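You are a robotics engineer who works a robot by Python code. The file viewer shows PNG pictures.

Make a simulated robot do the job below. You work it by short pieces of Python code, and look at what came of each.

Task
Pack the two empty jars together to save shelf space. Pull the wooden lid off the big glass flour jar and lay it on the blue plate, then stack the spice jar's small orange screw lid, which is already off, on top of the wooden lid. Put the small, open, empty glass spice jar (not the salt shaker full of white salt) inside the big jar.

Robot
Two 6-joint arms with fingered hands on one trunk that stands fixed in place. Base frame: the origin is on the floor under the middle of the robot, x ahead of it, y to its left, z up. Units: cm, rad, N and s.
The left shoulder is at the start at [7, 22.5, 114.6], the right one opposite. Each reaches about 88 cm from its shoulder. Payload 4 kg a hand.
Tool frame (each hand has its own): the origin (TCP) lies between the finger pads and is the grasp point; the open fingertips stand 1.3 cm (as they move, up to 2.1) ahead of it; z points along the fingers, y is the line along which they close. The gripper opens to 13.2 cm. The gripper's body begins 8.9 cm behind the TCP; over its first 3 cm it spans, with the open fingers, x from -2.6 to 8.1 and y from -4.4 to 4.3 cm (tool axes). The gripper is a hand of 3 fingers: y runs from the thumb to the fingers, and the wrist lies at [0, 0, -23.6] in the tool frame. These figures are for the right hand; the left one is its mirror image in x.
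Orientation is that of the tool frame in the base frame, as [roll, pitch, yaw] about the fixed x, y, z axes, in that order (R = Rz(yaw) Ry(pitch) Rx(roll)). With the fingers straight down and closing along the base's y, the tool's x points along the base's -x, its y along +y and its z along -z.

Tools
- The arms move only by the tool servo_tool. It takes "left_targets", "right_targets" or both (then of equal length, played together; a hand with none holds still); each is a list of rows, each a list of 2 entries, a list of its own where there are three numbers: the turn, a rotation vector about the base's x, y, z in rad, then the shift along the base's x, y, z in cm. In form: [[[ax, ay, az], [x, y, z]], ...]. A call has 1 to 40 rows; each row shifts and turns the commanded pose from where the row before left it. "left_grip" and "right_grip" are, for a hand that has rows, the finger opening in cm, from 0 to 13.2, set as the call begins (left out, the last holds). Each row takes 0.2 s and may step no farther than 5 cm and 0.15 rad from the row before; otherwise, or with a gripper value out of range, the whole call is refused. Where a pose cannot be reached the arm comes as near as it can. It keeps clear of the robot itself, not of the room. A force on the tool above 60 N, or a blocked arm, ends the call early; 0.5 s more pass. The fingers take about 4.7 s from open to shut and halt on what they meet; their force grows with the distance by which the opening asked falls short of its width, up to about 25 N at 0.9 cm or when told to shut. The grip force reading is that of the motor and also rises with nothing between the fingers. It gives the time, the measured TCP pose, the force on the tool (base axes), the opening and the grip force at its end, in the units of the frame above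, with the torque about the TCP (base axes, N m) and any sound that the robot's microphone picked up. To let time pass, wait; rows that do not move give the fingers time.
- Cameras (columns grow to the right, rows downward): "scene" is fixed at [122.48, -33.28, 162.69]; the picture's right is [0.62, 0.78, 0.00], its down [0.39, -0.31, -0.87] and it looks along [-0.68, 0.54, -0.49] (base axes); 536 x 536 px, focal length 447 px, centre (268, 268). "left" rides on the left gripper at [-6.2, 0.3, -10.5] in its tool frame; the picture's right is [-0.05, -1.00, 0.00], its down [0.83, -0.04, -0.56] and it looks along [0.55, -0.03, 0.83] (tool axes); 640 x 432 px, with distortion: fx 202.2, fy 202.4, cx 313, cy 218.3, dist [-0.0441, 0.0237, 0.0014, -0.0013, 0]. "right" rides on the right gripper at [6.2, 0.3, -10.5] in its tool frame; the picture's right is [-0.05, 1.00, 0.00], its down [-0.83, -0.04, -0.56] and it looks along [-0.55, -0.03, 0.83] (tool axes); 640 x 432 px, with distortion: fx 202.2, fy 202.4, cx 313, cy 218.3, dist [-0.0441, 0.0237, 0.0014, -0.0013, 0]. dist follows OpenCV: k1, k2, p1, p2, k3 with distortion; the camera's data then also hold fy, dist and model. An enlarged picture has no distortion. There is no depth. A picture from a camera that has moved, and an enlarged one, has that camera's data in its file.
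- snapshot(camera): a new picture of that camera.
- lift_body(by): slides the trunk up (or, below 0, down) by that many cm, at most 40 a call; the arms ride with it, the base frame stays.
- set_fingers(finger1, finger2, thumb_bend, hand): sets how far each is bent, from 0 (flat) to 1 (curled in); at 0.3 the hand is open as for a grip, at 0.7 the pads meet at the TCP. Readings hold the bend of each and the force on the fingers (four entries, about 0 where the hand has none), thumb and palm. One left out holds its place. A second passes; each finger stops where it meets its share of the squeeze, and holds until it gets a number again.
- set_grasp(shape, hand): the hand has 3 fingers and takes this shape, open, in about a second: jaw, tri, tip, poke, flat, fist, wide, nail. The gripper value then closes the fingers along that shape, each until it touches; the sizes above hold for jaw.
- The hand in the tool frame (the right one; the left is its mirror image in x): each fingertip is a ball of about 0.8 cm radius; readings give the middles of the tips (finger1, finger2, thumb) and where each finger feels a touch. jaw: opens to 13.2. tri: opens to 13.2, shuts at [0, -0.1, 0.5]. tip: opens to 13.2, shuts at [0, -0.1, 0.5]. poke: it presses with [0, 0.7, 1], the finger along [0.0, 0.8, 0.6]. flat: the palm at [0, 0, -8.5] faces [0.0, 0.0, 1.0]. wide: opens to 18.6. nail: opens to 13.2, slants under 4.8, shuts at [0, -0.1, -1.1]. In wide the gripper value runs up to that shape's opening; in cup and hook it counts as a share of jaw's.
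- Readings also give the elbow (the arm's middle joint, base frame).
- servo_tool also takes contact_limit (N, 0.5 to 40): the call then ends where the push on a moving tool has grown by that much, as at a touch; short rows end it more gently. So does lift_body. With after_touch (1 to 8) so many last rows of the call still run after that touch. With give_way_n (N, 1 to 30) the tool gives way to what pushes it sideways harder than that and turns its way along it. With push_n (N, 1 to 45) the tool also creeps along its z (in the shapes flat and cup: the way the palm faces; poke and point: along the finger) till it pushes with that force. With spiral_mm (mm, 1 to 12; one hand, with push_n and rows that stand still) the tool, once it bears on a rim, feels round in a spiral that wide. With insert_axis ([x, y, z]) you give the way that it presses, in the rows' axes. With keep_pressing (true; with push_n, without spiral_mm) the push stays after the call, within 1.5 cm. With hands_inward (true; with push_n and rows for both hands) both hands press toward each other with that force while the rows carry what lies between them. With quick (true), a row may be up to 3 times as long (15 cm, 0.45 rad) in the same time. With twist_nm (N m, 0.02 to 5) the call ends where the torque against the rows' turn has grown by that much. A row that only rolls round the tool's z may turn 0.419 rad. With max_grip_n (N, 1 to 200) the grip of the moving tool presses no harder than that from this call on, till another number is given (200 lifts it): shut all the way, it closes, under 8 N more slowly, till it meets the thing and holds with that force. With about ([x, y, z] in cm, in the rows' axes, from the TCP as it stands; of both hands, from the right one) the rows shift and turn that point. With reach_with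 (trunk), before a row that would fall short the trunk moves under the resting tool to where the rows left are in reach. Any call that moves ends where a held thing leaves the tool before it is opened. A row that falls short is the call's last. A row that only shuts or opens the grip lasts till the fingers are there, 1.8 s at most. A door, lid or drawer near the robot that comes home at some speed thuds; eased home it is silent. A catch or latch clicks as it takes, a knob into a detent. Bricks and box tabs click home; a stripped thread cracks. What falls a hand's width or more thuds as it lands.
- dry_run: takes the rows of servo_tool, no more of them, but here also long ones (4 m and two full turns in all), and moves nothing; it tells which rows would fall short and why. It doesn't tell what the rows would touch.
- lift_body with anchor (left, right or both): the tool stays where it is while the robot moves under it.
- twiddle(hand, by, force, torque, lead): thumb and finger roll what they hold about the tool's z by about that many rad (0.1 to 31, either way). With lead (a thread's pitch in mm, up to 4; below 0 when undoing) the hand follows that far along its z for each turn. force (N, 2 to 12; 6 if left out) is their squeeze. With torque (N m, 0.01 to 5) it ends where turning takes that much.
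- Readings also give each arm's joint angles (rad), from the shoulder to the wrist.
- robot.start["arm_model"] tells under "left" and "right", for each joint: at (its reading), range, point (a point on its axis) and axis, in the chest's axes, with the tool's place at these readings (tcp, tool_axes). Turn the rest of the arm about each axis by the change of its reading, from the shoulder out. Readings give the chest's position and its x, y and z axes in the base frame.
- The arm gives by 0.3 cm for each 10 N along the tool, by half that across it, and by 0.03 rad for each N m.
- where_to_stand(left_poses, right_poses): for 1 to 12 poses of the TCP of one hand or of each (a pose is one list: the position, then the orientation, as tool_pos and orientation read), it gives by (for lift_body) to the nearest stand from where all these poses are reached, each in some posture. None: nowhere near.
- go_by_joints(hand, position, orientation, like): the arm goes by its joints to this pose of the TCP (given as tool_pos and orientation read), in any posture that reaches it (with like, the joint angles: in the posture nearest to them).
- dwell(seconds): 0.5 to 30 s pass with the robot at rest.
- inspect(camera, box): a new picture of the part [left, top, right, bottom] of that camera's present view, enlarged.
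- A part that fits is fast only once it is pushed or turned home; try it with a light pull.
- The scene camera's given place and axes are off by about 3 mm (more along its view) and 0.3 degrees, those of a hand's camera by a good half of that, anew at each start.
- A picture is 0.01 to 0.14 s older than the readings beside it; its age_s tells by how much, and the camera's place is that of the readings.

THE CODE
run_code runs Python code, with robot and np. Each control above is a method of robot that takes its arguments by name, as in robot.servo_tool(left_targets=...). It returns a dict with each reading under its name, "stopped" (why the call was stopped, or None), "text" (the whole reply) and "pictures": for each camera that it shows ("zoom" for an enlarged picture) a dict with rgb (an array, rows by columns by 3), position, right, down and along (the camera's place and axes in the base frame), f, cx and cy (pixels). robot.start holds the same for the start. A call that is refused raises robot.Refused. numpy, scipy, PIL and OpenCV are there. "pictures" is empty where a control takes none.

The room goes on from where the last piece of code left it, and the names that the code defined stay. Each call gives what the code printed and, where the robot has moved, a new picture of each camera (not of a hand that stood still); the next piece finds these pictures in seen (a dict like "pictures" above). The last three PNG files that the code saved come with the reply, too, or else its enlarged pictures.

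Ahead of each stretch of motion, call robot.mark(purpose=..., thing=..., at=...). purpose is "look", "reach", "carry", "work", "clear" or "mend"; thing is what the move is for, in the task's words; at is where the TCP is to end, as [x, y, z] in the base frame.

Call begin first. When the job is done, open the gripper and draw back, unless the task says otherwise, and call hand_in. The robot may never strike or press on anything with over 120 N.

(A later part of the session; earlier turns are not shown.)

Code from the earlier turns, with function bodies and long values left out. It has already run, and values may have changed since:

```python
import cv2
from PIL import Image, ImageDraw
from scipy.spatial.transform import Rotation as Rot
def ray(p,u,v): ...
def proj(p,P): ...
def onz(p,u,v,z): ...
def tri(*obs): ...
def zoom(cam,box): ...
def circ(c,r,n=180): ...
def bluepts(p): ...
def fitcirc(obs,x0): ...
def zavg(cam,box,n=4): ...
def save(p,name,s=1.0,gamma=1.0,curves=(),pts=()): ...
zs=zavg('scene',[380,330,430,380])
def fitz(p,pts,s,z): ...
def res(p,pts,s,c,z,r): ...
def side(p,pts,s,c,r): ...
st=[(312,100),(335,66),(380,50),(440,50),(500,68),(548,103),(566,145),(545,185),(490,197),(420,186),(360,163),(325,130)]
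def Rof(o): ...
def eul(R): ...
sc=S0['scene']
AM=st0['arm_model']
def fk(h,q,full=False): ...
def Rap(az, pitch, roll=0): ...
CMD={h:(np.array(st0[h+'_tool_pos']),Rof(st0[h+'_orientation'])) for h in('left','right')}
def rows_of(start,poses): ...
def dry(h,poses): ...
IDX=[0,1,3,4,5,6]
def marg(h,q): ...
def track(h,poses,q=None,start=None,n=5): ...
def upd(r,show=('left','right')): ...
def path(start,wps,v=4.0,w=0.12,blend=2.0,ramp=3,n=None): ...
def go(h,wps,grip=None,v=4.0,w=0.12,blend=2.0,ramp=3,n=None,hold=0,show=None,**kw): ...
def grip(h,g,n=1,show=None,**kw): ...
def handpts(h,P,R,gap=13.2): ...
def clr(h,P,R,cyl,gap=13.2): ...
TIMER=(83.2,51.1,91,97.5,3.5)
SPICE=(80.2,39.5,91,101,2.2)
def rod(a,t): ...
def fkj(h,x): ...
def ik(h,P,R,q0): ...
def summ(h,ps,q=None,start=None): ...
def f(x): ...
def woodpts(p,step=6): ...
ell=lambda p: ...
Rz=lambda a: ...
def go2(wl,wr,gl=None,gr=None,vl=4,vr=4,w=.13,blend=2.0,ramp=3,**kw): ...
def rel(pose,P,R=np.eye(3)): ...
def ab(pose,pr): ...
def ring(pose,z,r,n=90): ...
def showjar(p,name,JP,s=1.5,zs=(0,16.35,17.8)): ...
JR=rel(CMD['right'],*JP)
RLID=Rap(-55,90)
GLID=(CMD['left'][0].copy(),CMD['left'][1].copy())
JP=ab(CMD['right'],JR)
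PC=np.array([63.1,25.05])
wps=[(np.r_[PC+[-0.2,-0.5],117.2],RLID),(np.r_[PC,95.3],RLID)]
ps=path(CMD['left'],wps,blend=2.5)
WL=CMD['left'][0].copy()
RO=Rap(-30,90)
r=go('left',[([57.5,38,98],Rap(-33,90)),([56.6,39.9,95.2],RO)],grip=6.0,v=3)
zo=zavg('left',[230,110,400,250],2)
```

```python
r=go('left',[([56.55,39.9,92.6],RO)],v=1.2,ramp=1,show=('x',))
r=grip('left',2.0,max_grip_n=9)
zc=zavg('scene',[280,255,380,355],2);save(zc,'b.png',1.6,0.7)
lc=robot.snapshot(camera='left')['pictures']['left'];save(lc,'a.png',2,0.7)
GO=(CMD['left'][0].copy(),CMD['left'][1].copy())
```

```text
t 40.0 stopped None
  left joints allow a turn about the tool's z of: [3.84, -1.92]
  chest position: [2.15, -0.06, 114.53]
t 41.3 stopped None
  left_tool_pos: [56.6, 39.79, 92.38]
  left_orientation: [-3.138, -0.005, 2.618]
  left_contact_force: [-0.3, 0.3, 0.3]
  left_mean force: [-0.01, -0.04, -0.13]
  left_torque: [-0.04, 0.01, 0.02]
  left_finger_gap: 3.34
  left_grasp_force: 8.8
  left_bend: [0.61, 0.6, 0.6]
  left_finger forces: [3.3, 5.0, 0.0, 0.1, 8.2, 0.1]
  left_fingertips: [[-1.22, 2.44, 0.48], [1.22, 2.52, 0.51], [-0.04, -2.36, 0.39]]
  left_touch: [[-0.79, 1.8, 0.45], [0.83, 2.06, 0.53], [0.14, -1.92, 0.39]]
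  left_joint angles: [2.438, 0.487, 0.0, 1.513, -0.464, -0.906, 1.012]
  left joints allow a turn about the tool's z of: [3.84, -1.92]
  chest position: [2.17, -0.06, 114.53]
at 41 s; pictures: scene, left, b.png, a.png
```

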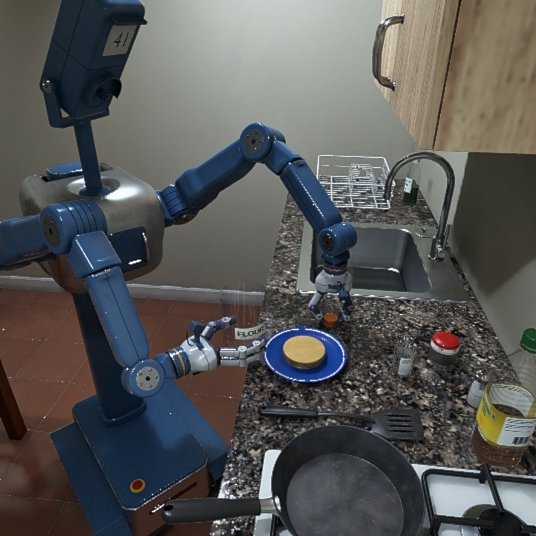

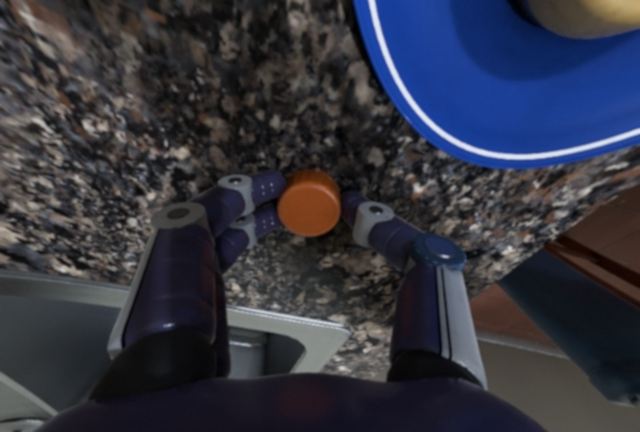

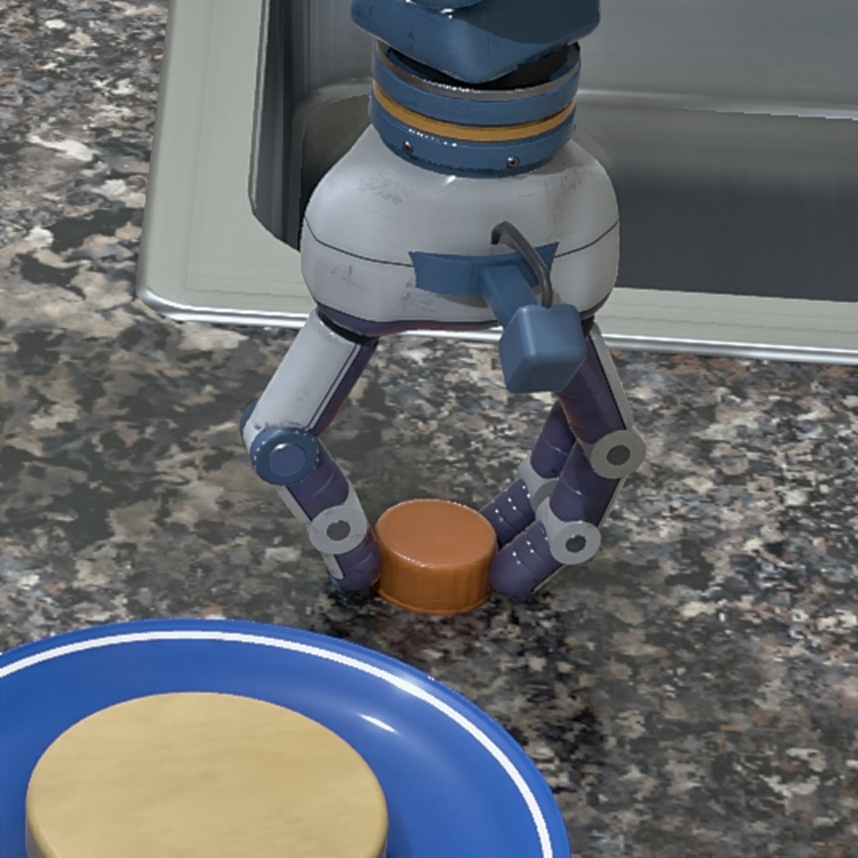

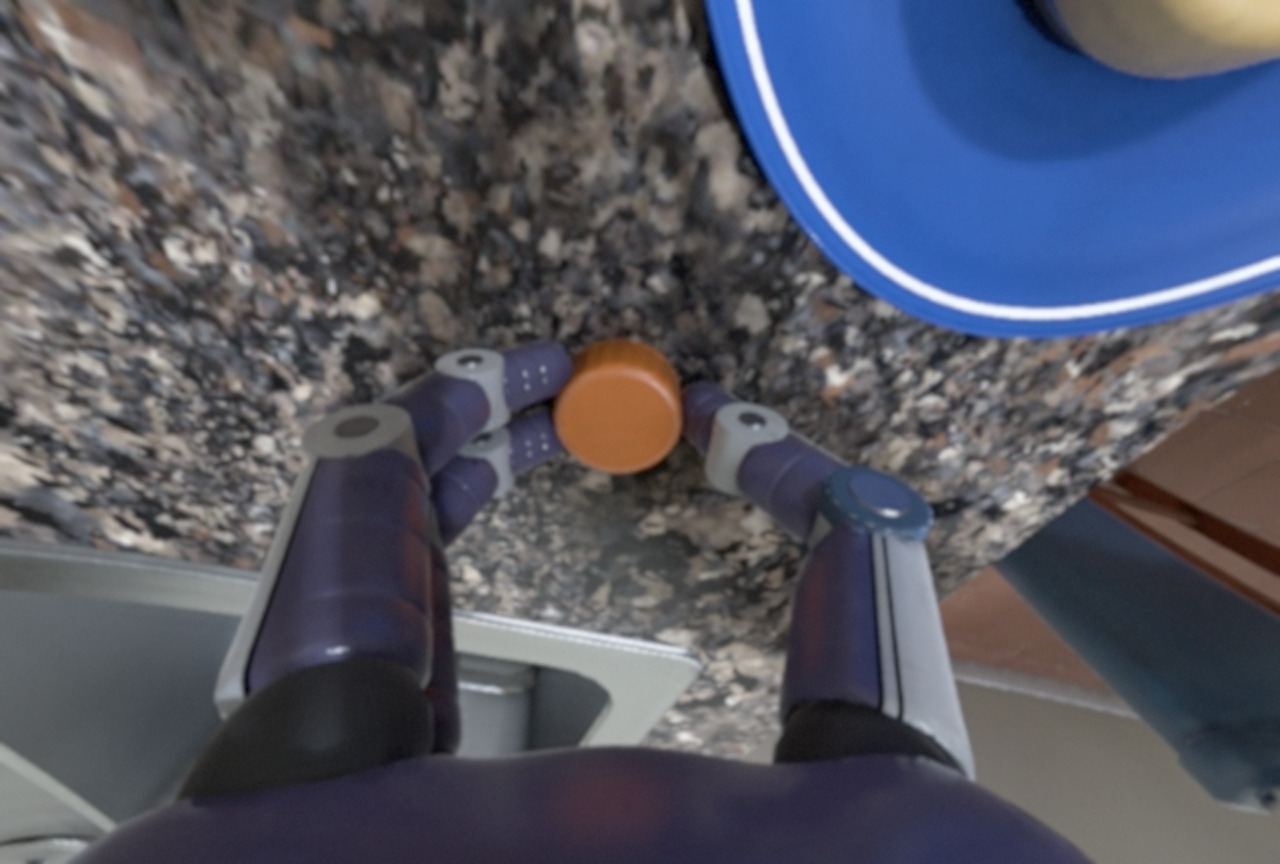

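```python
for n,a,x in [('PIP',(357,427),-1.64),('DIP',(470,359),-1.75),('T1',(880,492),-0.86),('T2',(754,420),-0.74)]:
    o,d=ray(lc,a[0]/2,a[1]/2);o=GO[1].T@(o-GO[0]);d=GO[1].T@d;print(n,o+d*(x-o[0])/d[0])
robot.mark(purpose='carry',thing='small orange screw lid',at=[63.05,24.8,95.4])
RO2=Rap(-25,90)
r=go('left',[(GO[0]+[0.3,-0.6,5],RO),([62.7,25.8,98.2],RO2),([63.05,24.8,96.4],RO2)],v=3,blend=1.5)
assert not r['stopped']
r=go('left',[([63.05,24.8,94.9],RO2)],v=0.2,ramp=0.5,contact_limit=2.0)
save(zavg('scene',[265,305,345,385],2),'a.png',1.5,0.7)
```

```text
PIP [-1.64   5.65  -4.073]
DIP [-1.75   4.45  -0.806]
T1 [-0.86  -5.006 -4.485]
T2 [-0.74  -3.128 -1.584]
t 44.0 stopped None
  left_tool_pos: [63.13, 24.78, 96.59]
  left_orientation: [3.136, 0.003, 2.706]
  left_contact_force: [0.8, 0.5, -0.3]
  left_torque: [0.01, -0.01, -0.01]
  left_finger_gap: 3.31
  left_grasp_force: 9.4
  left_bend: [0.61, 0.6, 0.6]
  left_finger forces: [3.3, 4.8, 0.0, 0.0, 7.8, 0.0]
  left_fingertips: [[-1.22, 2.44, 0.48], [1.22, 2.52, 0.51], [-0.04, -2.36, 0.39]]
  left_touch: [[-0.79, 1.89, 0.52], [0.82, 2.04, 0.5], [0.17, -1.84, 0.38]]
  left_joint angles: [2.356, 0.051, 0.0, 1.328, -0.047, -1.005, 1.122]
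  left joints allow a turn about the tool's z of: [4.014, -1.745]
  chest position: [2.16, -0.05, 114.53]
t 45.9 stopped stopped in row 7 (left hand): the force on the tool changed by as much as was asked; the commanded pose now lies on the row's line, as far along as the tool got
  left_tool_pos: [62.99, 24.89, 95.63]
  left_orientation: [3.135, 0.003, 2.702]
  left_contact_force: [-0.5, 0.3, 1.3]
  left_torque: [0.03, -0.02, 0.0]
  left_finger_gap: 3.31
  left_grasp_force: 8.3
  left_bend: [0.61, 0.6, 0.6]
  left_finger forces: [3.4, 5.1, 0.0, 0.0, 7.7, 0.0]
  left_fingertips: [[-1.22, 2.44, 0.48], [1.22, 2.52, 0.51], [-0.04, -2.36, 0.39]]
  left_touch: [[-0.76, 1.94, 0.53], [0.88, 1.98, 0.5], [0.12, -1.86, 0.38]]
  left_joint angles: [2.342, 0.054, 0.0, 1.333, -0.051, -0.984, 1.122]
  left joints allow a turn about the tool's z of: [4.014, -1.745]
  chest position: [2.16, -0.07, 114.53]
  stopped in row 7 (left hand): the force on the tool changed by as much as was asked; the commanded pose now lies on the row's line, as far along as the tool got
at 46 s; pictures: scene, left, a.png
```

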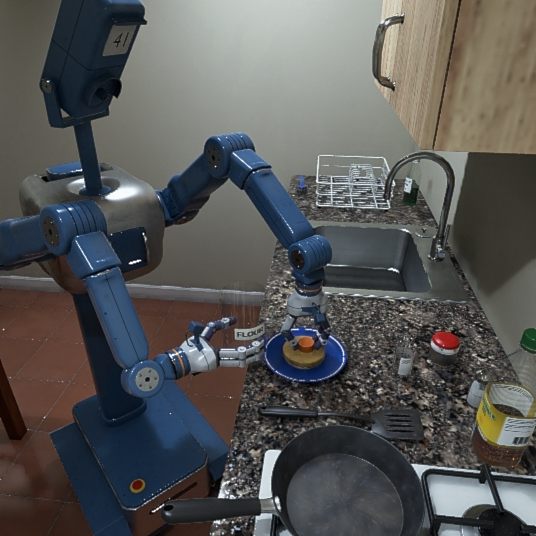

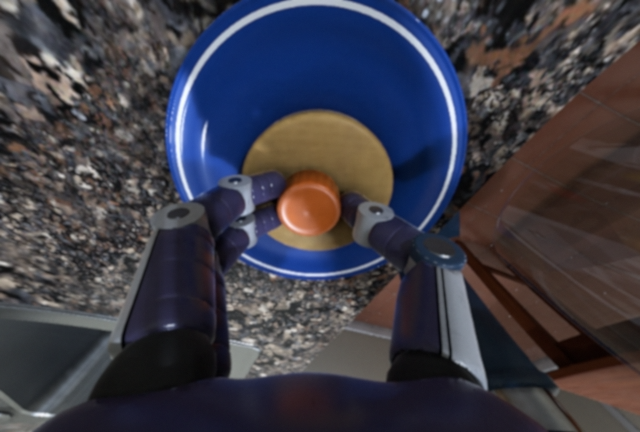

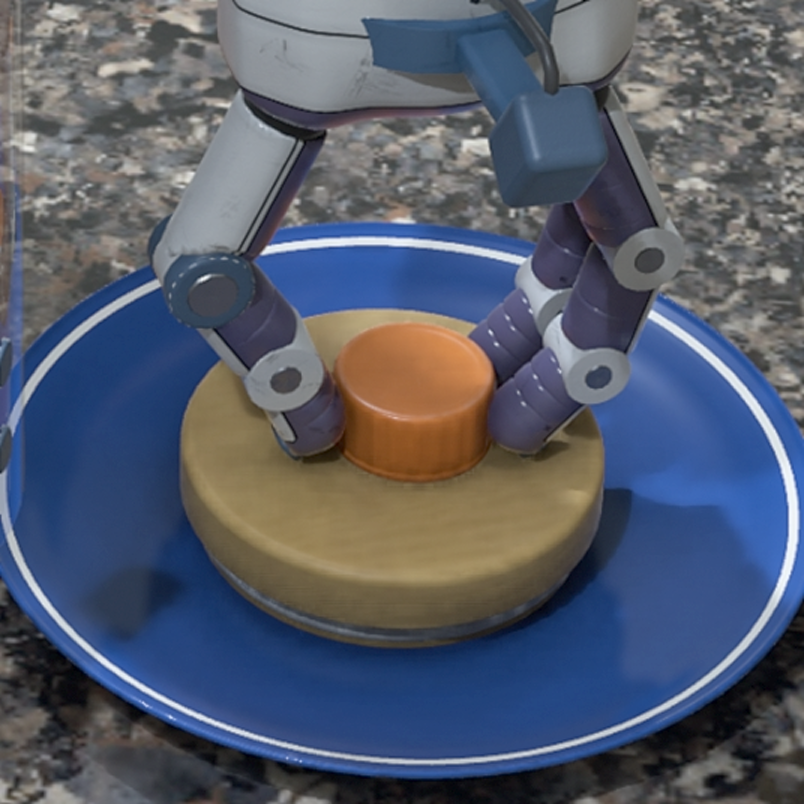

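```python
P0=CMD['left'][0].copy()
robot.mark(purpose='clear',thing='small orange screw lid',at=(P0+[0,0,4]).tolist())
r=grip('left',6.2,show=('x',))
RS=Rap(13,57);SC=np.array([80.25,39.55]);GS=np.r_[SC,99.6]-0.45*RS[:,2]
wps=[(P0+[0.3,0.3,5],RO2),(GS-4.5*RS[:,2],RS)]
ps=path(CMD['left'],wps,blend=1.5)
cl=[min(clr('left',p,r_,c,6.2) for c in(SPICE,TIMER,(63.1,25.1,94,96,1.9),(58.8,10.9,97,113.6,5))) for p,r_ in ps];print(np.round(cl,1));assert min(cl)>0.5
robot.mark(purpose='reach',thing='small glass spice jar',at=GS.tolist())
r=go('left',wps,blend=1.5)
zs2=zavg('left',[230,110,410,290],2)
save(zs2,'a.png',1.8,0.7,[circ([*SC,100.8],1.65,40),circ([*SC,91],2.15,40)])
save(zavg('scene',[340,280,440,380],2),'b.png',1.5,0.7)
```

```text
t 47.5 stopped None
  left joints allow a turn about the tool's z of: [4.014, -1.745]
  chest position: [2.16, -0.07, 114.53]
[1.1 1.5 2.7 3.1 3.7 5.4 5.  3.1 2.  1.9 2.2 2.1]
t 50.4 stopped None
  left_tool_pos: [77.71, 38.97, 103.45]
  left_orientation: [-3.134, 0.571, -2.91]
  left_contact_force: [0.5, -0.9, 0.2]
  left_torque: [0.01, 0.01, -0.01]
  left_finger_gap: 6.29
  left_grasp_force: 0.0
  left_bend: [0.51, 0.51, 0.51]
  left_finger forces: [0.0, 0.0, 0.0, 0.1, 0.0, 0.0]
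  left_fingertips: [[-1.19, 3.92, 0.54], [1.27, 3.92, 0.47], [0.01, -4.1, 0.39]]
  left_joint angles: [2.292, 0.276, 0.0, 1.054, -0.257, -0.637, 1.7]
  left joints allow a turn about the tool's z of: [4.538, -1.222]
  chest position: [2.17, -0.04, 114.53]
at 50 s; pictures: scene, left, a.png, b.png
```

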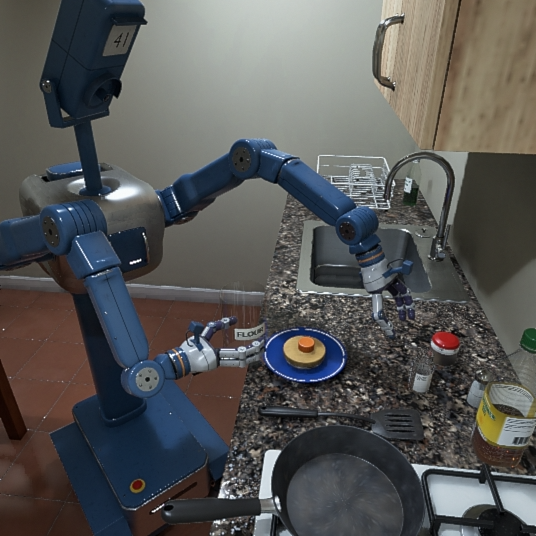

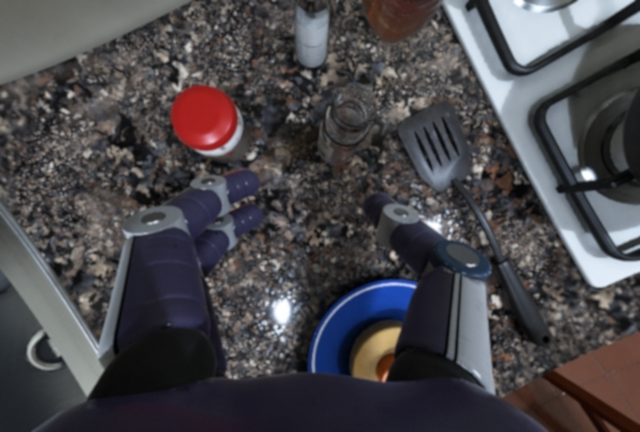

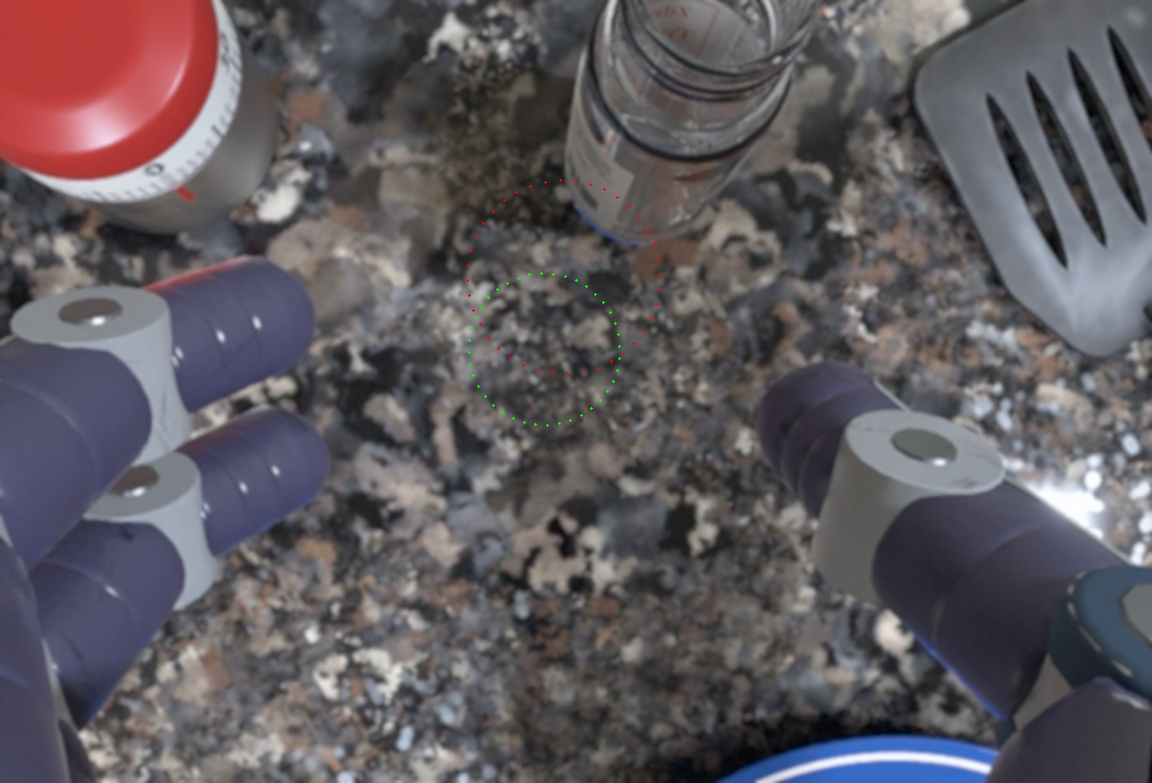

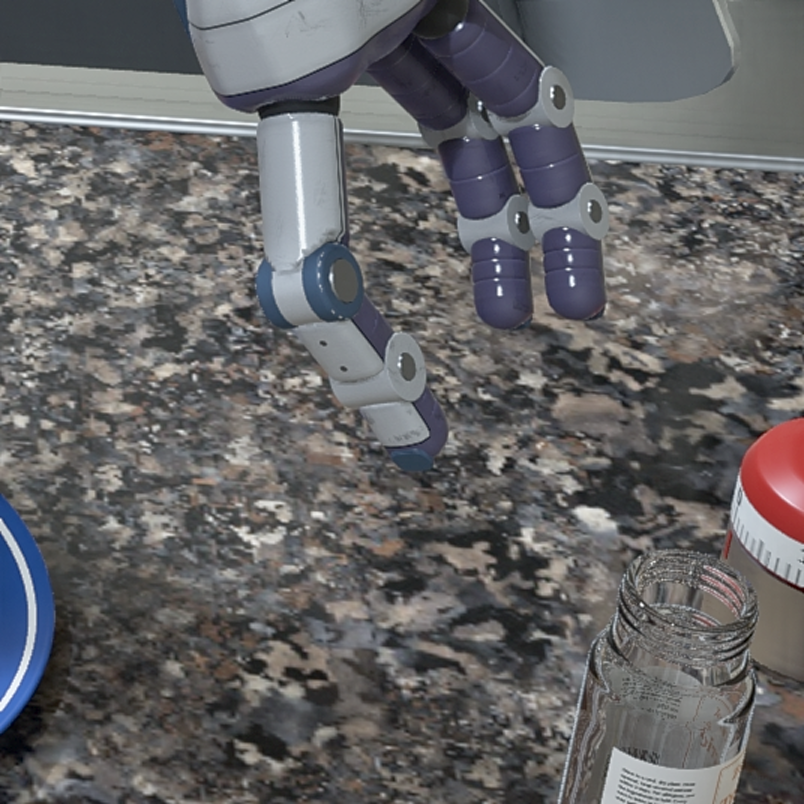

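```python
print(r['text'])
zs3=zavg('left',[290,60,410,180],2);save(zs3,'a.png',1.5,0.7)
zs4=zavg('scene',[397,348,447,398],2);save(zs4,'b.png',1.5,0.7)
now=robot.snapshot(camera='scene')['pictures']['scene']
Image.fromarray(cv2.resize(np.hstack([sc['rgb'][240:500,240:],now['rgb'][240:500,240:]]),None,fx=2.3,fy=2.3,interpolation=cv2.INTER_CUBIC)).save('c.png')
```

```text
time: 50.4
left_tool_pos: [77.71, 38.97, 103.45]
left_orientation: [-3.134, 0.571, -2.91]
left_contact_force: [0.5, -0.9, 0.2]
left_torque: [0.01, 0.01, -0.01]
left_finger_gap: 6.29
left_grasp_force: 0.0
left_shape: jaw
left_bend: [0.51, 0.51, 0.51]
left_finger forces: [0.0, 0.0, 0.0, 0.1, 0.0, 0.0]
left_fingertips: [[-1.19, 3.92, 0.54], [1.27, 3.92, 0.47], [0.01, -4.1, 0.39]]
left_joint angles: [2.292, 0.276, 0.0, 1.054, -0.257, -0.637, 1.7]
left_elbow: [32.27, 31.25, 132.6]
right_tool_pos: [58.67, 10.86, 102.58]
right_orientation: [-2.866, -1.565, 1.259]
right_contact_force: [0.8, 0.2, -0.3]
right_torque: [0.0, -0.04, 0.01]
right_finger_gap: 8.95
right_grasp_force: 25.6
right_shape: jaw
right_bend: [0.44, 0.44, 0.42]
right_finger forces: [12.6, 12.7, 0.0, 0.1, 25.4, 0.0]
right_fingertips: [[1.13, 5.26, 0.56], [-1.11, 5.17, 0.53], [0.01, -5.72, 0.27]]
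right_touch: [[1.21, 4.7, 0.33], [-1.17, 4.58, 0.48], [-0.04, -5.18, -0.04]]
right_joint angles: [2.114, -0.264, 0.0, 1.499, 1.862, -1.527, -0.977]
right_elbow: [35.26, -14.15, 128.27]
left joints allow a turn about the tool's z of: [4.538, -1.222]
trunk travel left (down, up): [-67.9, 16.1]
chest position: [2.17, -0.04, 114.53]
chest axes: [[0.9998, 0.0, -0.0197], [0.0, 1.0, -0.0002], [0.0197, 0.0002, 0.9998]]
at 50 s; pictures: a.png, b.png, c.png
```

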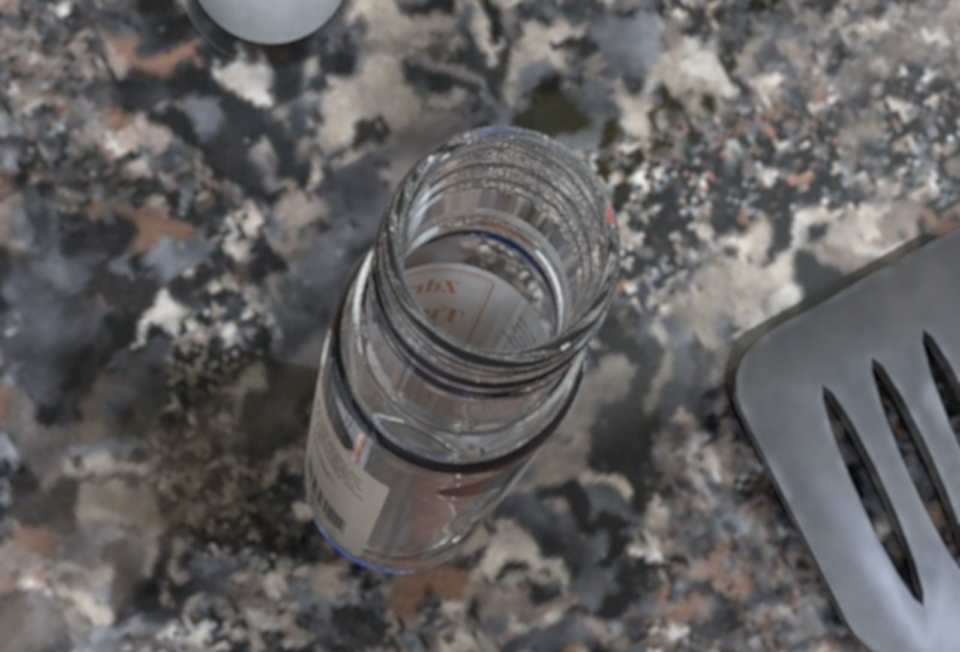

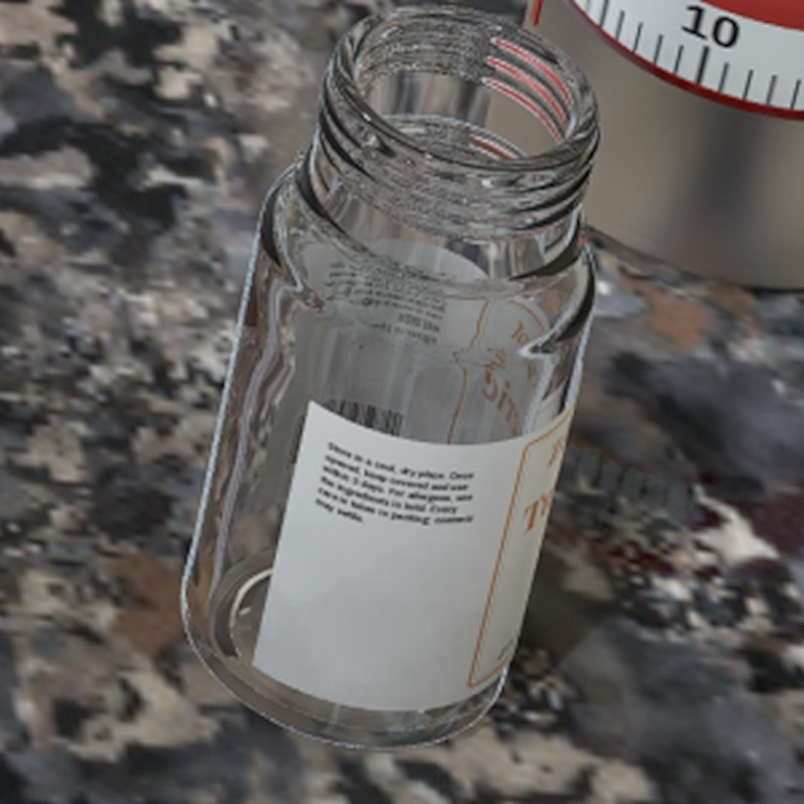

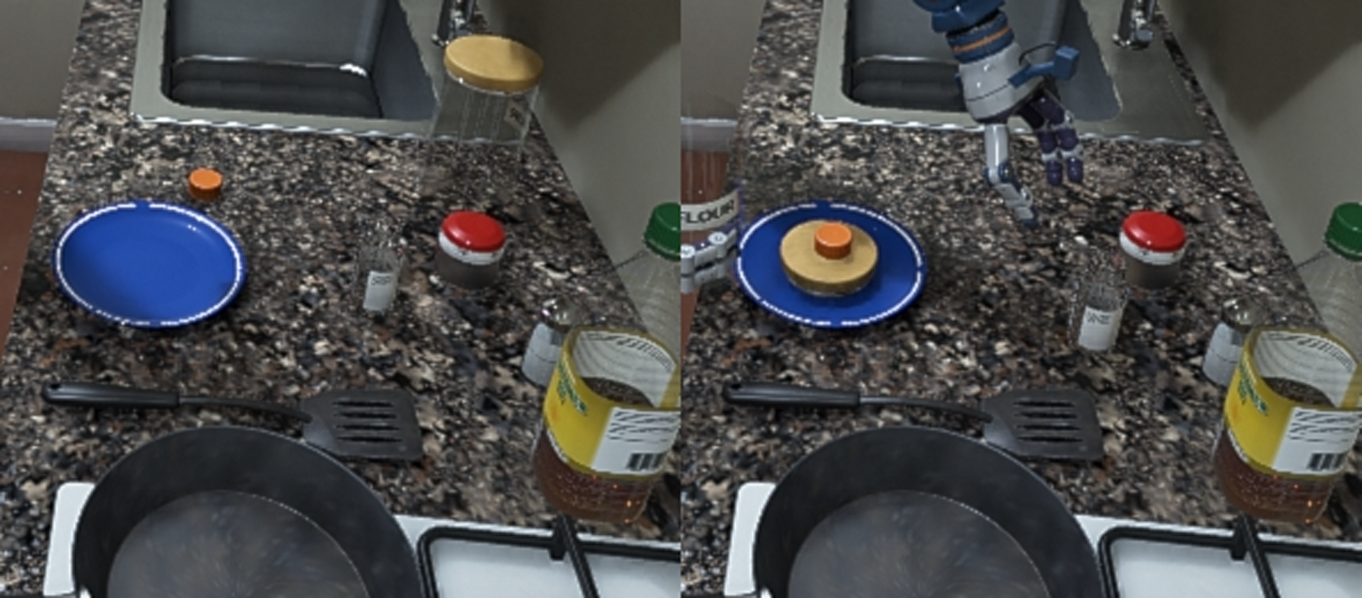

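```python
t3=[(387,235),(400,190),(440,148),(495,126),(550,138),(595,178),(614,240),(600,300),(560,345),(500,361),(445,340),(402,290)]
t4=[(330,65),(352,25),(400,8),(460,8),(530,28),(580,65),(599,110),(580,155),(520,170),(450,160),(385,135),(342,98)]
print(fitz(zs3,t3,1.5,100.8),fitz(zs4,t4,1.5,100.8),fitz(zs,st,1.5,100.8))
SC=fitz(zs3,t3,1.5,100.8)[0][:2]
for p in (52,50,48,45,42):
    R_=Rap(11,p);g=np.r_[SC,99.6]-0.45*R_[:,2]
    print(p,dry('left',[(g,R_)])[:60],track('left',[(g,R_)])[0][0])
c=fitz(zs4,t4,1.5,100.8)[0]
save(zs4,'b.png',1.5,0.7,[circ([c[0],c[1],z],r_,40) for z,r_ in((100.8,1.7),(99.5,1.7),(98.7,1.75),(97.8,2.15),(91,2.15))])
```

```text
(array([85.98 , 38.246,  1.593]), np.float64(0.023427721871753827)) (array([85.927, 37.993,  1.661]), np.float64(0.03707412166989172)) (array([80.244, 39.351,  1.644]), np.float64(0.04282581528132345))
52 left hand would fall short: row 1 (row 1: the arm is stretch [ 1.9    0.209  0.     0.481 -0.068 -0.732  1.576]
50 left hand would fall short: row 1 (row 1: the arm is stretch [ 1.953  0.213  0.     0.602 -0.09  -0.629  1.59 ]
48 every row is in reach [ 1.991  0.217  0.     0.693 -0.112 -0.541  1.604]
45 every row is in reach [ 2.032  0.221  0.     0.8   -0.148 -0.422  1.633]
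42 every row is in reach [ 2.061  0.226  0.     0.886 -0.199 -0.313  1.678]
at 50 s; pictures: scene, b.png
```

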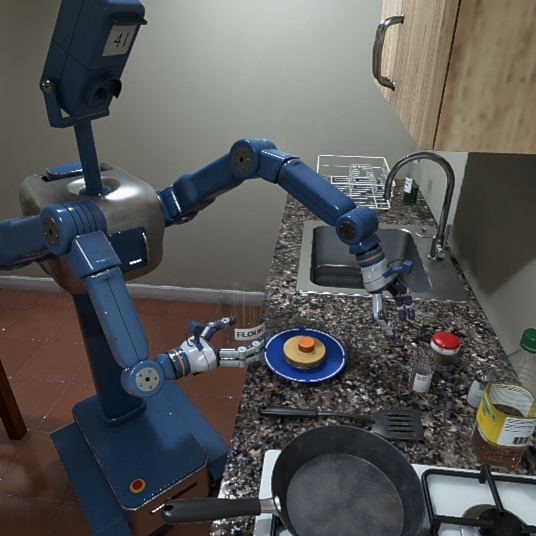

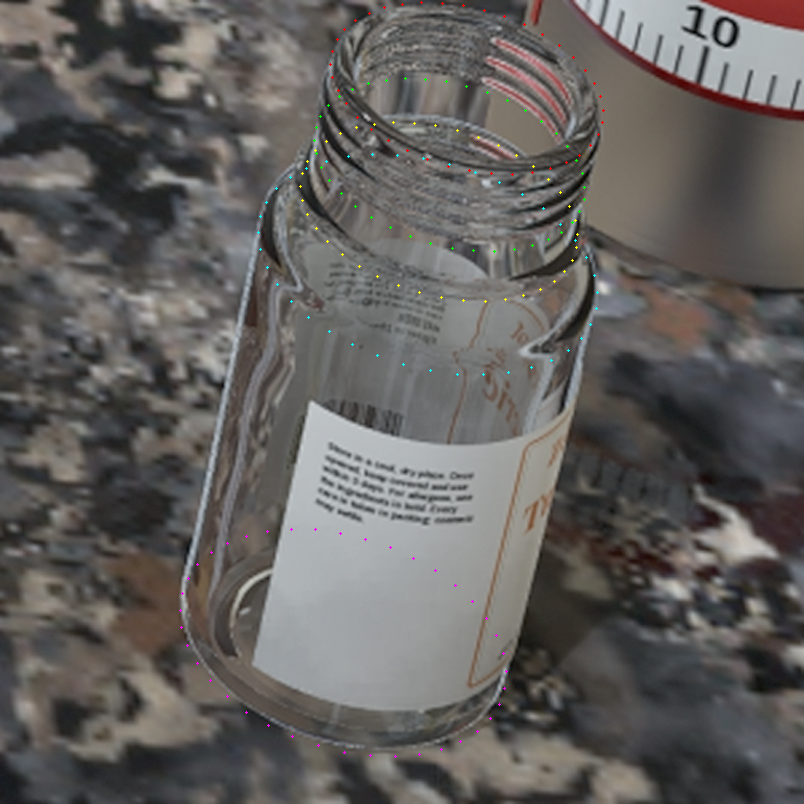

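```python
RS=Rap(11,47.5);GS=np.r_[SC,99.45]-0.45*RS[:,2]
qS=track('left',[(GS,RS)])[0][0]
SL=rel((GS,RS),[*SC,91.0],Rz(11))
JP=ab(CMD['right'],JR)
def inv(obj,pr): 
    R=obj[1]@pr[1].T;return obj[0]-R@pr[0],R
def minrot(a):
    v=np.cross([0,0,1],a);return Rot.from_rotvec(v/np.linalg.norm(v)*np.arccos(a[2])).as_matrix()
def axis(phi,al): 
    phi,al=np.radians([phi,al]);return np.array([np.cos(al)*np.cos(phi),np.cos(al)*np.sin(phi),np.sin(al)])
def Rpose(T,phi,al,psi): return np.array(T,float),minrot(axis(phi,al))@Rz(psi)@CMD['right'][1]
def Lpose(Jp,phi,sig,depth,off):
    a=Jp[1][:,2];dn=np.cross(a,np.cross(a,[0,0,1]));dn/=np.linalg.norm(dn)
    return inv((Jp[0]+a*(16.3-depth)+dn*off,minrot(a)@Rz(phi-180+sig)),SL)
def ev(h,ps,q=None,start=None):
    o=track(h,ps,q=q,start=start,n=1);qs=np.array([a for a,_ in o]);rg=np.array(AM[h]['range'])
    return max(e for _,e in o),np.minimum(qs-rg[:,0],rg[:,1]-qs)[:,IDX].min(),np.abs(qs[:,5]).min(),qs[-1][IDX]
for T in ([62,0,106],[66,2,108]):
  for phi in (105,120,135):
    for psi in (0,-20,-40):
        pr=Rpose(T,phi,22,psi);ps=path(CMD['right'],[pr]);e,m,s5,q=ev('right',ps)
        a=axis(phi,22);hz=np.cross(a,[0,0,1]);hz/=np.linalg.norm(hz)
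        print('R',T,phi,psi,'%.2f %.2f %.2f'%(e,m,s5),q.round(2),'tq %.2f'%abs(pr[1][:,1]@hz),(pr[0]-23.6*pr[1][:,2]).round(0),dry('right',ps)[:9])
    Jp=ab(pr,JR)
    for sig in (-90,-45,0,45,90):
        a_=Lpose(Jp,phi,sig,-2,1);b_=Lpose(Jp,phi,sig,7,2.3)
        ps=path((GS,RS),[(GS+[-3,-1,8],RS),a_,b_]);e,m,s5,q=ev('left',ps,qS,(GS,RS))
        print('   L',sig,len(ps),'%.2f %.2f %.2f'%(e,m,s5),q.round(2),(a_[0]-23.6*a_[1][:,2]).round(0),'y',a_[1][:,1].round(2))
```

```text
R [62, 0, 106] 105 0 0.01 0.07 0.95 [ 2.61 -0.34  1.48  0.85 -0.95 -0.45] tq 0.96 [ 57. -10. 127.] right han
R [62, 0, 106] 105 -20 0.01 -0.07 0.67 [ 2.78 -0.47  1.84  1.51 -0.67 -0.98] tq 0.80 [ 50. -10. 124.] right han
R [62, 0, 106] 105 -40 0.01 -0.33 0.77 [ 2.85 -0.74  2.09  2.4  -0.77 -1.56] tq 0.54 [ 44. -10. 118.] right han
   L -90 34 0.01 -0.11 0.18 [ 1.98  0.16  0.77  0.96 -2.02 -1.9 ] [ 68.  39. 119.] y [ 0.1  -0.36  0.93]
   L -45 28 0.01 -0.01 0.21 [ 1.98  0.25  1.12  1.31 -1.98 -1.46] [ 62.  42. 109.] y [ 0.75 -0.07  0.66]
   L 0 23 0.01 0.25 0.22 [ 2.13  0.35  1.68  1.61 -1.76 -1.15] [ 51.  41. 104.] y [ 0.97  0.26 -0.  ]
   L 45 19 0.01 0.18 0.21 [ 2.4   0.38  2.18  2.04 -1.42 -0.82] [ 40.  36. 109.] y [ 0.61  0.43 -0.66]
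   L 90 18 0.01 -0.08 0.17 [ 2.78  0.08  2.38  2.49 -0.93 -0.08] [ 37.  31. 120.] y [-0.1   0.36 -0.93]
R [62, 0, 106] 120 0 0.00 0.10 0.83 [ 2.65 -0.3   1.66  1.15 -0.83 -0.97] tq 0.85 [ 55. -13. 125.] right han
R [62, 0, 106] 120 -20 0.01 0.02 0.77 [ 2.73 -0.38  1.97  1.94 -0.77 -1.66] tq 0.61 [ 49. -14. 119.] right han
R [62, 0, 106] 120 -40 0.01 -0.14 1.08 [ 2.67 -0.54  2.15  2.63 -1.08 -2.09] tq 0.31 [ 44. -13. 113.] right han
   L -90 32 0.01 0.35 0.13 [ 2.29  0.25  1.37  0.95 -1.64 -2.03] [ 58.  40. 119.] y [ 0.19 -0.32  0.93]
   L -45 27 0.01 0.31 0.13 [ 2.2   0.35  1.61  1.33 -1.69 -1.72] [ 51.  41. 109.] y [0.75 0.13 0.65]
   L 0 22 0.01 0.22 0.13 [ 2.23  0.36  2.03  1.81 -1.69 -1.47] [ 41.  37. 104.] y [ 0.87  0.5  -0.  ]
   L 45 18 0.01 -0.03 0.11 [ 2.42  0.01  2.43  2.59 -1.76 -0.86] [ 32.  30. 109.] y [ 0.48  0.58 -0.66]
   L 90 18 0.01 -0.44 0.04 [ 2.97 -0.84  2.53  2.87 -1.11  0.66] [ 30.  24. 120.] y [-0.19  0.32 -0.93]
R [62, 0, 106] 135 0 0.00 0.14 0.86 [ 2.61 -0.21  1.75  1.44 -0.86 -1.51] tq 0.68 [ 54. -16. 121.] every row
R [62, 0, 106] 135 -20 0.01 0.14 1.00 [ 2.59 -0.21  1.99  2.08 -1.   -2.09] tq 0.39 [ 49. -18. 115.] every row
R [62, 0, 106] 135 -40 0.00 0.11 1.31 [ 2.44 -0.29  2.09  2.53 -1.38 -2.4 ] tq 0.05 [ 46. -17. 107.] right han
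   L -90 30 0.01 0.18 0.09 [ 2.51  0.33  1.78  1.07 -1.3  -2.12] [ 48.  37. 119.] y [ 0.26 -0.26  0.93]
   L -45 25 0.01 0.16 0.08 [ 2.35  0.41  1.99  1.51 -1.48 -1.99] [ 41.  37. 109.] y [0.69 0.31 0.65]
   L 0 20 0.01 0.02 0.04 [ 2.25  0.14  2.3   2.21 -1.91 -1.68] [ 32.  30. 104.] y [ 0.71  0.7  -0.  ]
   L 45 19 0.01 -0.92 0.08 [ 2.64 -1.32  2.54  0.56  1.5   3.38] [ 25.  21. 109.] y [ 0.31  0.68 -0.66]
   L 90 19 10.01 -5.19 0.08 [ 3.23 -1.53  2.54 -3.79 -0.96  7.96] [ 25.  14. 120.] y [-0.26  0.26 -0.93]
R [66, 2, 108] 105 0 0.01 0.08 1.03 [ 2.48 -0.32  1.21  0.73 -1.03 -0.28] tq 0.96 [ 61.  -8. 129.] right han
R [66, 2, 108] 105 -20 0.01 -0.03 0.65 [ 2.69 -0.43  1.63  1.31 -0.65 -0.76] tq 0.80 [ 54.  -8. 126.] right han
R [66, 2, 108] 105 -40 0.00 -0.24 0.63 [ 2.78 -0.65  1.91  2.29 -0.63 -1.5 ] tq 0.54 [ 48.  -8. 120.] right han
   L -90 34 2.71 -0.38 0.20 [ 1.6   0.17 -0.05  1.25 -2.27 -1.47] [ 72.  41. 121.] y [ 0.1  -0.36  0.93]
   L -45 28 0.01 -0.10 0.23 [ 1.86  0.25  0.79  1.42 -2.05 -1.24] [ 66.  44. 111.] y [ 0.75 -0.07  0.66]
   L 0 23 0.01 0.25 0.25 [ 2.11  0.35  1.5   1.64 -1.76 -0.99] [ 55.  43. 106.] y [ 0.97  0.26 -0.  ]
   L 45 19 0.01 0.23 0.25 [ 2.42  0.41  2.04  2.   -1.34 -0.68] [ 44.  38. 111.] y [ 0.61  0.43 -0.66]
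   L 90 18 0.01 -0.02 0.22 [ 2.77  0.19  2.23  2.37 -0.78 -0.03] [ 41.  33. 122.] y [-0.1   0.36 -0.93]
R [66, 2, 108] 120 0 0.01 0.10 0.87 [ 2.56 -0.3   1.42  1.02 -0.87 -0.79] tq 0.85 [ 59. -11. 127.] right han
R [66, 2, 108] 120 -20 0.00 0.03 0.71 [ 2.67 -0.37  1.78  1.81 -0.71 -1.48] tq 0.61 [ 53. -12. 121.] right han
R [66, 2, 108] 120 -40 0.00 -0.11 0.95 [ 2.64 -0.51  1.98  2.58 -0.95 -2.03] tq 0.31 [ 48. -11. 115.] right han
   L -90 32 0.01 0.21 0.15 [ 2.19  0.25  1.09  0.98 -1.76 -1.9 ] [ 62.  42. 121.] y [ 0.19 -0.32  0.93]
   L -45 27 0.01 0.26 0.15 [ 2.16  0.35  1.41  1.36 -1.74 -1.57] [ 55.  43. 111.] y [0.75 0.13 0.65]
   L 0 22 0.01 0.26 0.15 [ 2.25  0.38  1.89  1.8  -1.64 -1.32] [ 45.  39. 106.] y [ 0.87  0.5  -0.  ]
   L 45 18 0.01 0.08 0.12 [ 2.47  0.16  2.31  2.48 -1.56 -0.86] [ 36.  32. 111.] y [ 0.48  0.58 -0.66]
   L 90 18 0.01 -0.14 0.05 [ 2.89 -0.37  2.41  2.83 -0.94  0.24] [ 34.  26. 122.] y [-0.19  0.32 -0.93]
R [66, 2, 108] 135 0 0.00 0.14 0.88 [ 2.54 -0.22  1.54  1.34 -0.88 -1.33] tq 0.68 [ 58. -14. 123.] every row
R [66, 2, 108] 135 -20 0.00 0.14 0.93 [ 2.55 -0.24  1.81  2.02 -0.93 -1.94] tq 0.39 [ 53. -16. 117.] every row
R [66, 2, 108] 135 -40 0.00 0.08 1.25 [ 2.44 -0.32  1.93  2.53 -1.27 -2.3 ] tq 0.05 [ 50. -15. 109.] right han
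   L -90 30 0.01 0.24 0.11 [ 2.45  0.32  1.58  1.04 -1.39 -2.  ] [ 52.  39. 121.] y [ 0.26 -0.26  0.93]
   L -45 25 0.01 0.22 0.08 [ 2.35  0.41  1.84  1.5  -1.49 -1.84] [ 45.  39. 111.] y [0.69 0.31 0.65]
   L 0 20 0.01 0.14 0.06 [ 2.31  0.24  2.19  2.16 -1.75 -1.58] [ 36.  32. 106.] y [ 0.71  0.7  -0.  ]
   L 45 18 0.01 -0.22 0.07 [ 2.55 -0.62  2.46  0.17  1.69  2.81] [ 29.  23. 111.] y [ 0.31  0.68 -0.66]
   L 90 19 4.84 -5.22 0.05 [ 3.37 -1.8   2.43 -3.79 -1.05  8.22] [ 29.  16. 122.] y [-0.26  0.26 -0.93]
at 50 s; pictures: scene
```

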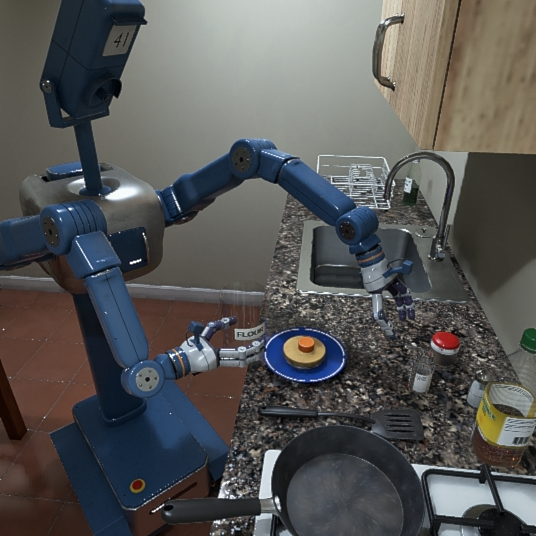

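```python
robot.mark(purpose='reach',thing='small glass spice jar',at=GS.tolist())
r=go('left',[(GS-3.0*RS[:,2],RS)],v=2.5,ramp=2)
zs5=zavg('left',[230,110,410,290],2)
save(zs5,'a.png',1.8,0.7,[circ([*SC,100.8],1.62,40),circ([*SC,91],2.15,40)])
save(zavg('scene',[380,310,470,400],2),'b.png',1.5,0.7,[circ([*SC,100.8],1.62,40)])
```

```text
t 52.0 stopped None
  left_tool_pos: [83.66, 37.77, 102.18]
  left_orientation: [-3.139, 0.737, -2.95]
  left_contact_force: [-0.1, -0.4, -0.7]
  left_torque: [-0.01, -0.01, 0.03]
  left_finger_gap: 6.29
  left_grasp_force: 0.1
  left_bend: [0.51, 0.51, 0.51]
  left_finger forces: [0.0, 0.1, 0.0, 0.0, 0.0, 0.1]
  left_fingertips: [[-1.19, 3.92, 0.54], [1.27, 3.92, 0.47], [0.01, -4.1, 0.39]]
  left_joint angles: [2.135, 0.227, 0.0, 0.894, -0.178, -0.475, 1.649]
  left joints allow a turn about the tool's z of: [4.538, -1.396]
  chest position: [2.16, -0.07, 114.53]
at 52 s; pictures: scene, left, a.png, b.png
```

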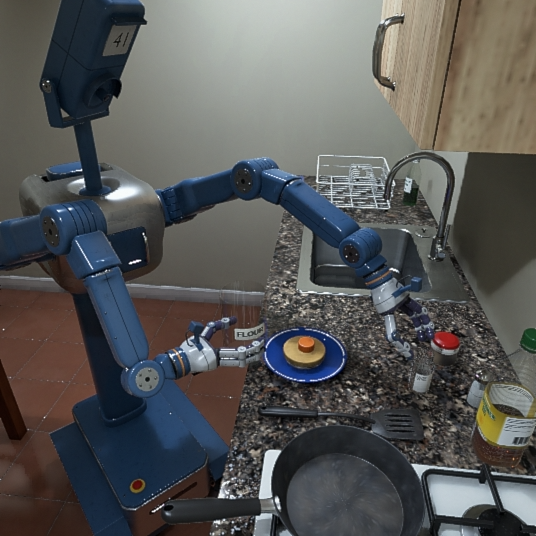

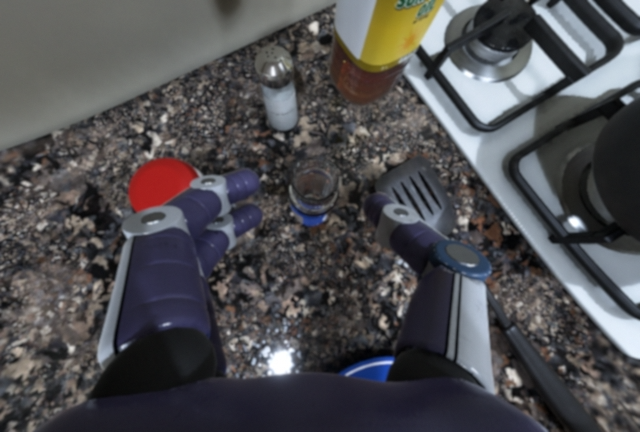

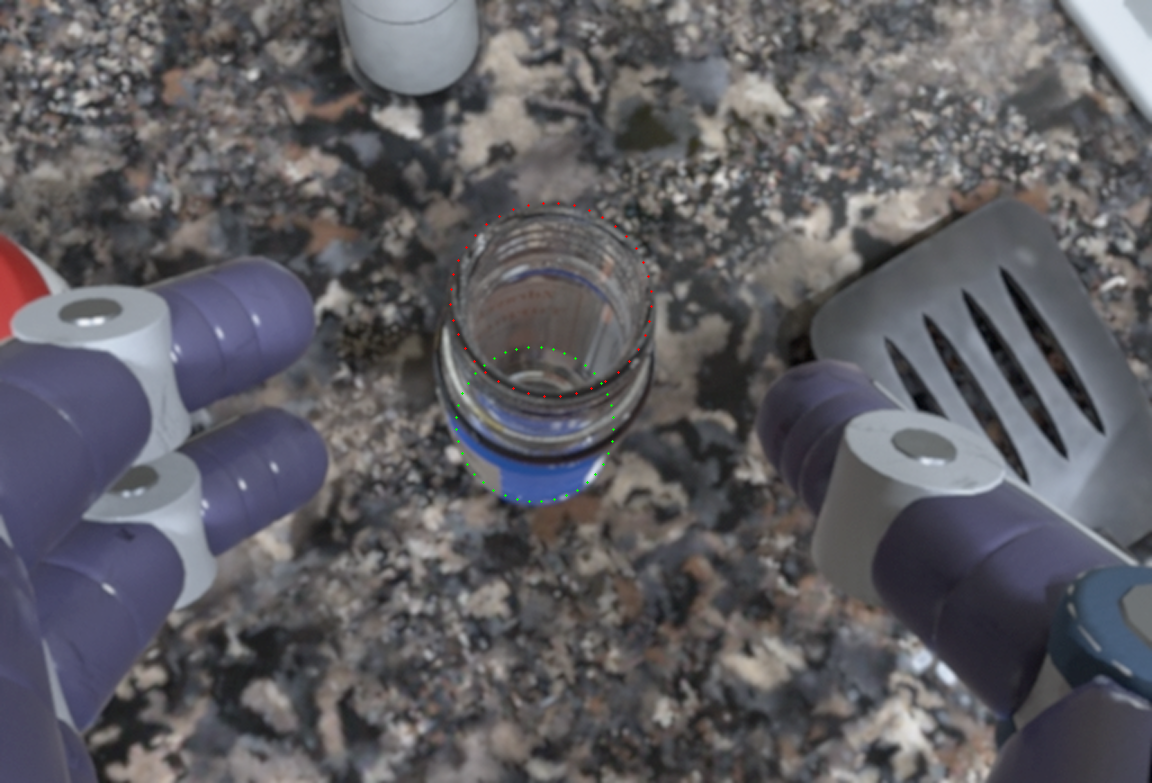

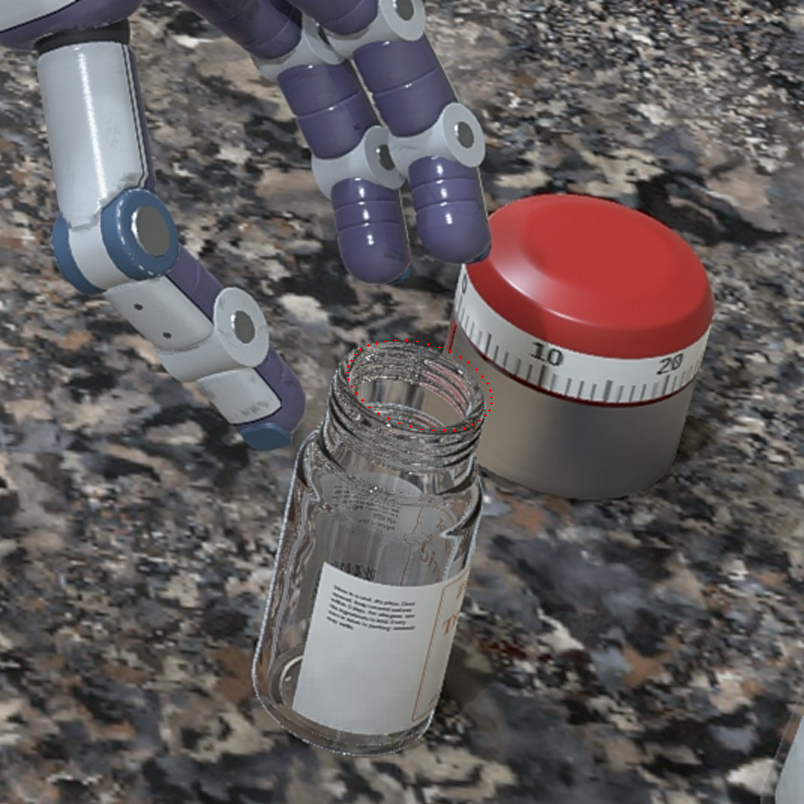

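```python
r=go('left',[(GS+[-0.03,0,0.12],RS)],v=1.2,ramp=1,hold=1)
assert np.linalg.norm(CMD['left'][0]-GS)<0.35
r=grip('left',1.8,max_grip_n=12)
GS1=(CMD['left'][0].copy(),CMD['left'][1].copy())
zs5=zavg('left',[230,110,410,290],2)
save(zs5,'a.png',1.8,0.7,[circ([*SC,100.8],1.62,40),circ([*SC,91],2.15,40)])
save(zavg('scene',[380,310,470,400],2),'b.png',1.5,0.7,[circ([*SC,100.8],1.62,40),circ([*SC,91],2.15,40)])
```

```text
t 53.4 stopped None
  left_tool_pos: [85.79, 38.2, 99.96]
  left_orientation: [3.138, 0.735, -2.947]
  left_contact_force: [0.4, 0.1, -0.6]
  left_torque: [0.0, -0.01, 0.01]
  left_finger_gap: 6.29
  left_grasp_force: 0.0
  left_bend: [0.51, 0.51, 0.51]
  left_finger forces: [0.0, 0.0, 0.0, 0.0, 0.0, 0.1]
  left_fingertips: [[-1.19, 3.92, 0.54], [1.27, 3.92, 0.47], [0.01, -4.1, 0.39]]
  left_joint angles: [1.986, 0.216, 0.0, 0.679, -0.119, -0.546, 1.611]
  left joints allow a turn about the tool's z of: [4.538, -1.396]
  chest position: [2.17, -0.05, 114.53]
t 54.7 stopped None
  left_tool_pos: [85.77, 38.22, 99.98]
  left_orientation: [3.136, 0.735, -2.947]
  left_contact_force: [-1.0, -0.2, 1.5]
  left_mean force: [0.08, 0.13, 0.08]
  left_torque: [0.04, 0.06, 0.0]
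  left_finger_gap: 2.95
  left_grasp_force: 11.9
  left_bend: [0.63, 0.61, 0.61]
  left_finger forces: [3.9, 6.0, 0.1, 0.0, 9.4, 0.1]
  left_fingertips: [[-1.13, 2.04, 0.42], [1.2, 2.32, 0.51], [-0.05, -2.26, 0.42]]
  left_touch: [[-1.06, 1.51, 0.21], [1.21, 1.8, 0.66], [0.13, -1.6, 0.39]]
  left_joint angles: [1.986, 0.218, 0.0, 0.681, -0.12, -0.546, 1.611]
  left joints allow a turn about the tool's z of: [4.538, -1.396]
  chest position: [2.16, -0.06, 114.53]
at 55 s; pictures: scene, left, a.png, b.png
```

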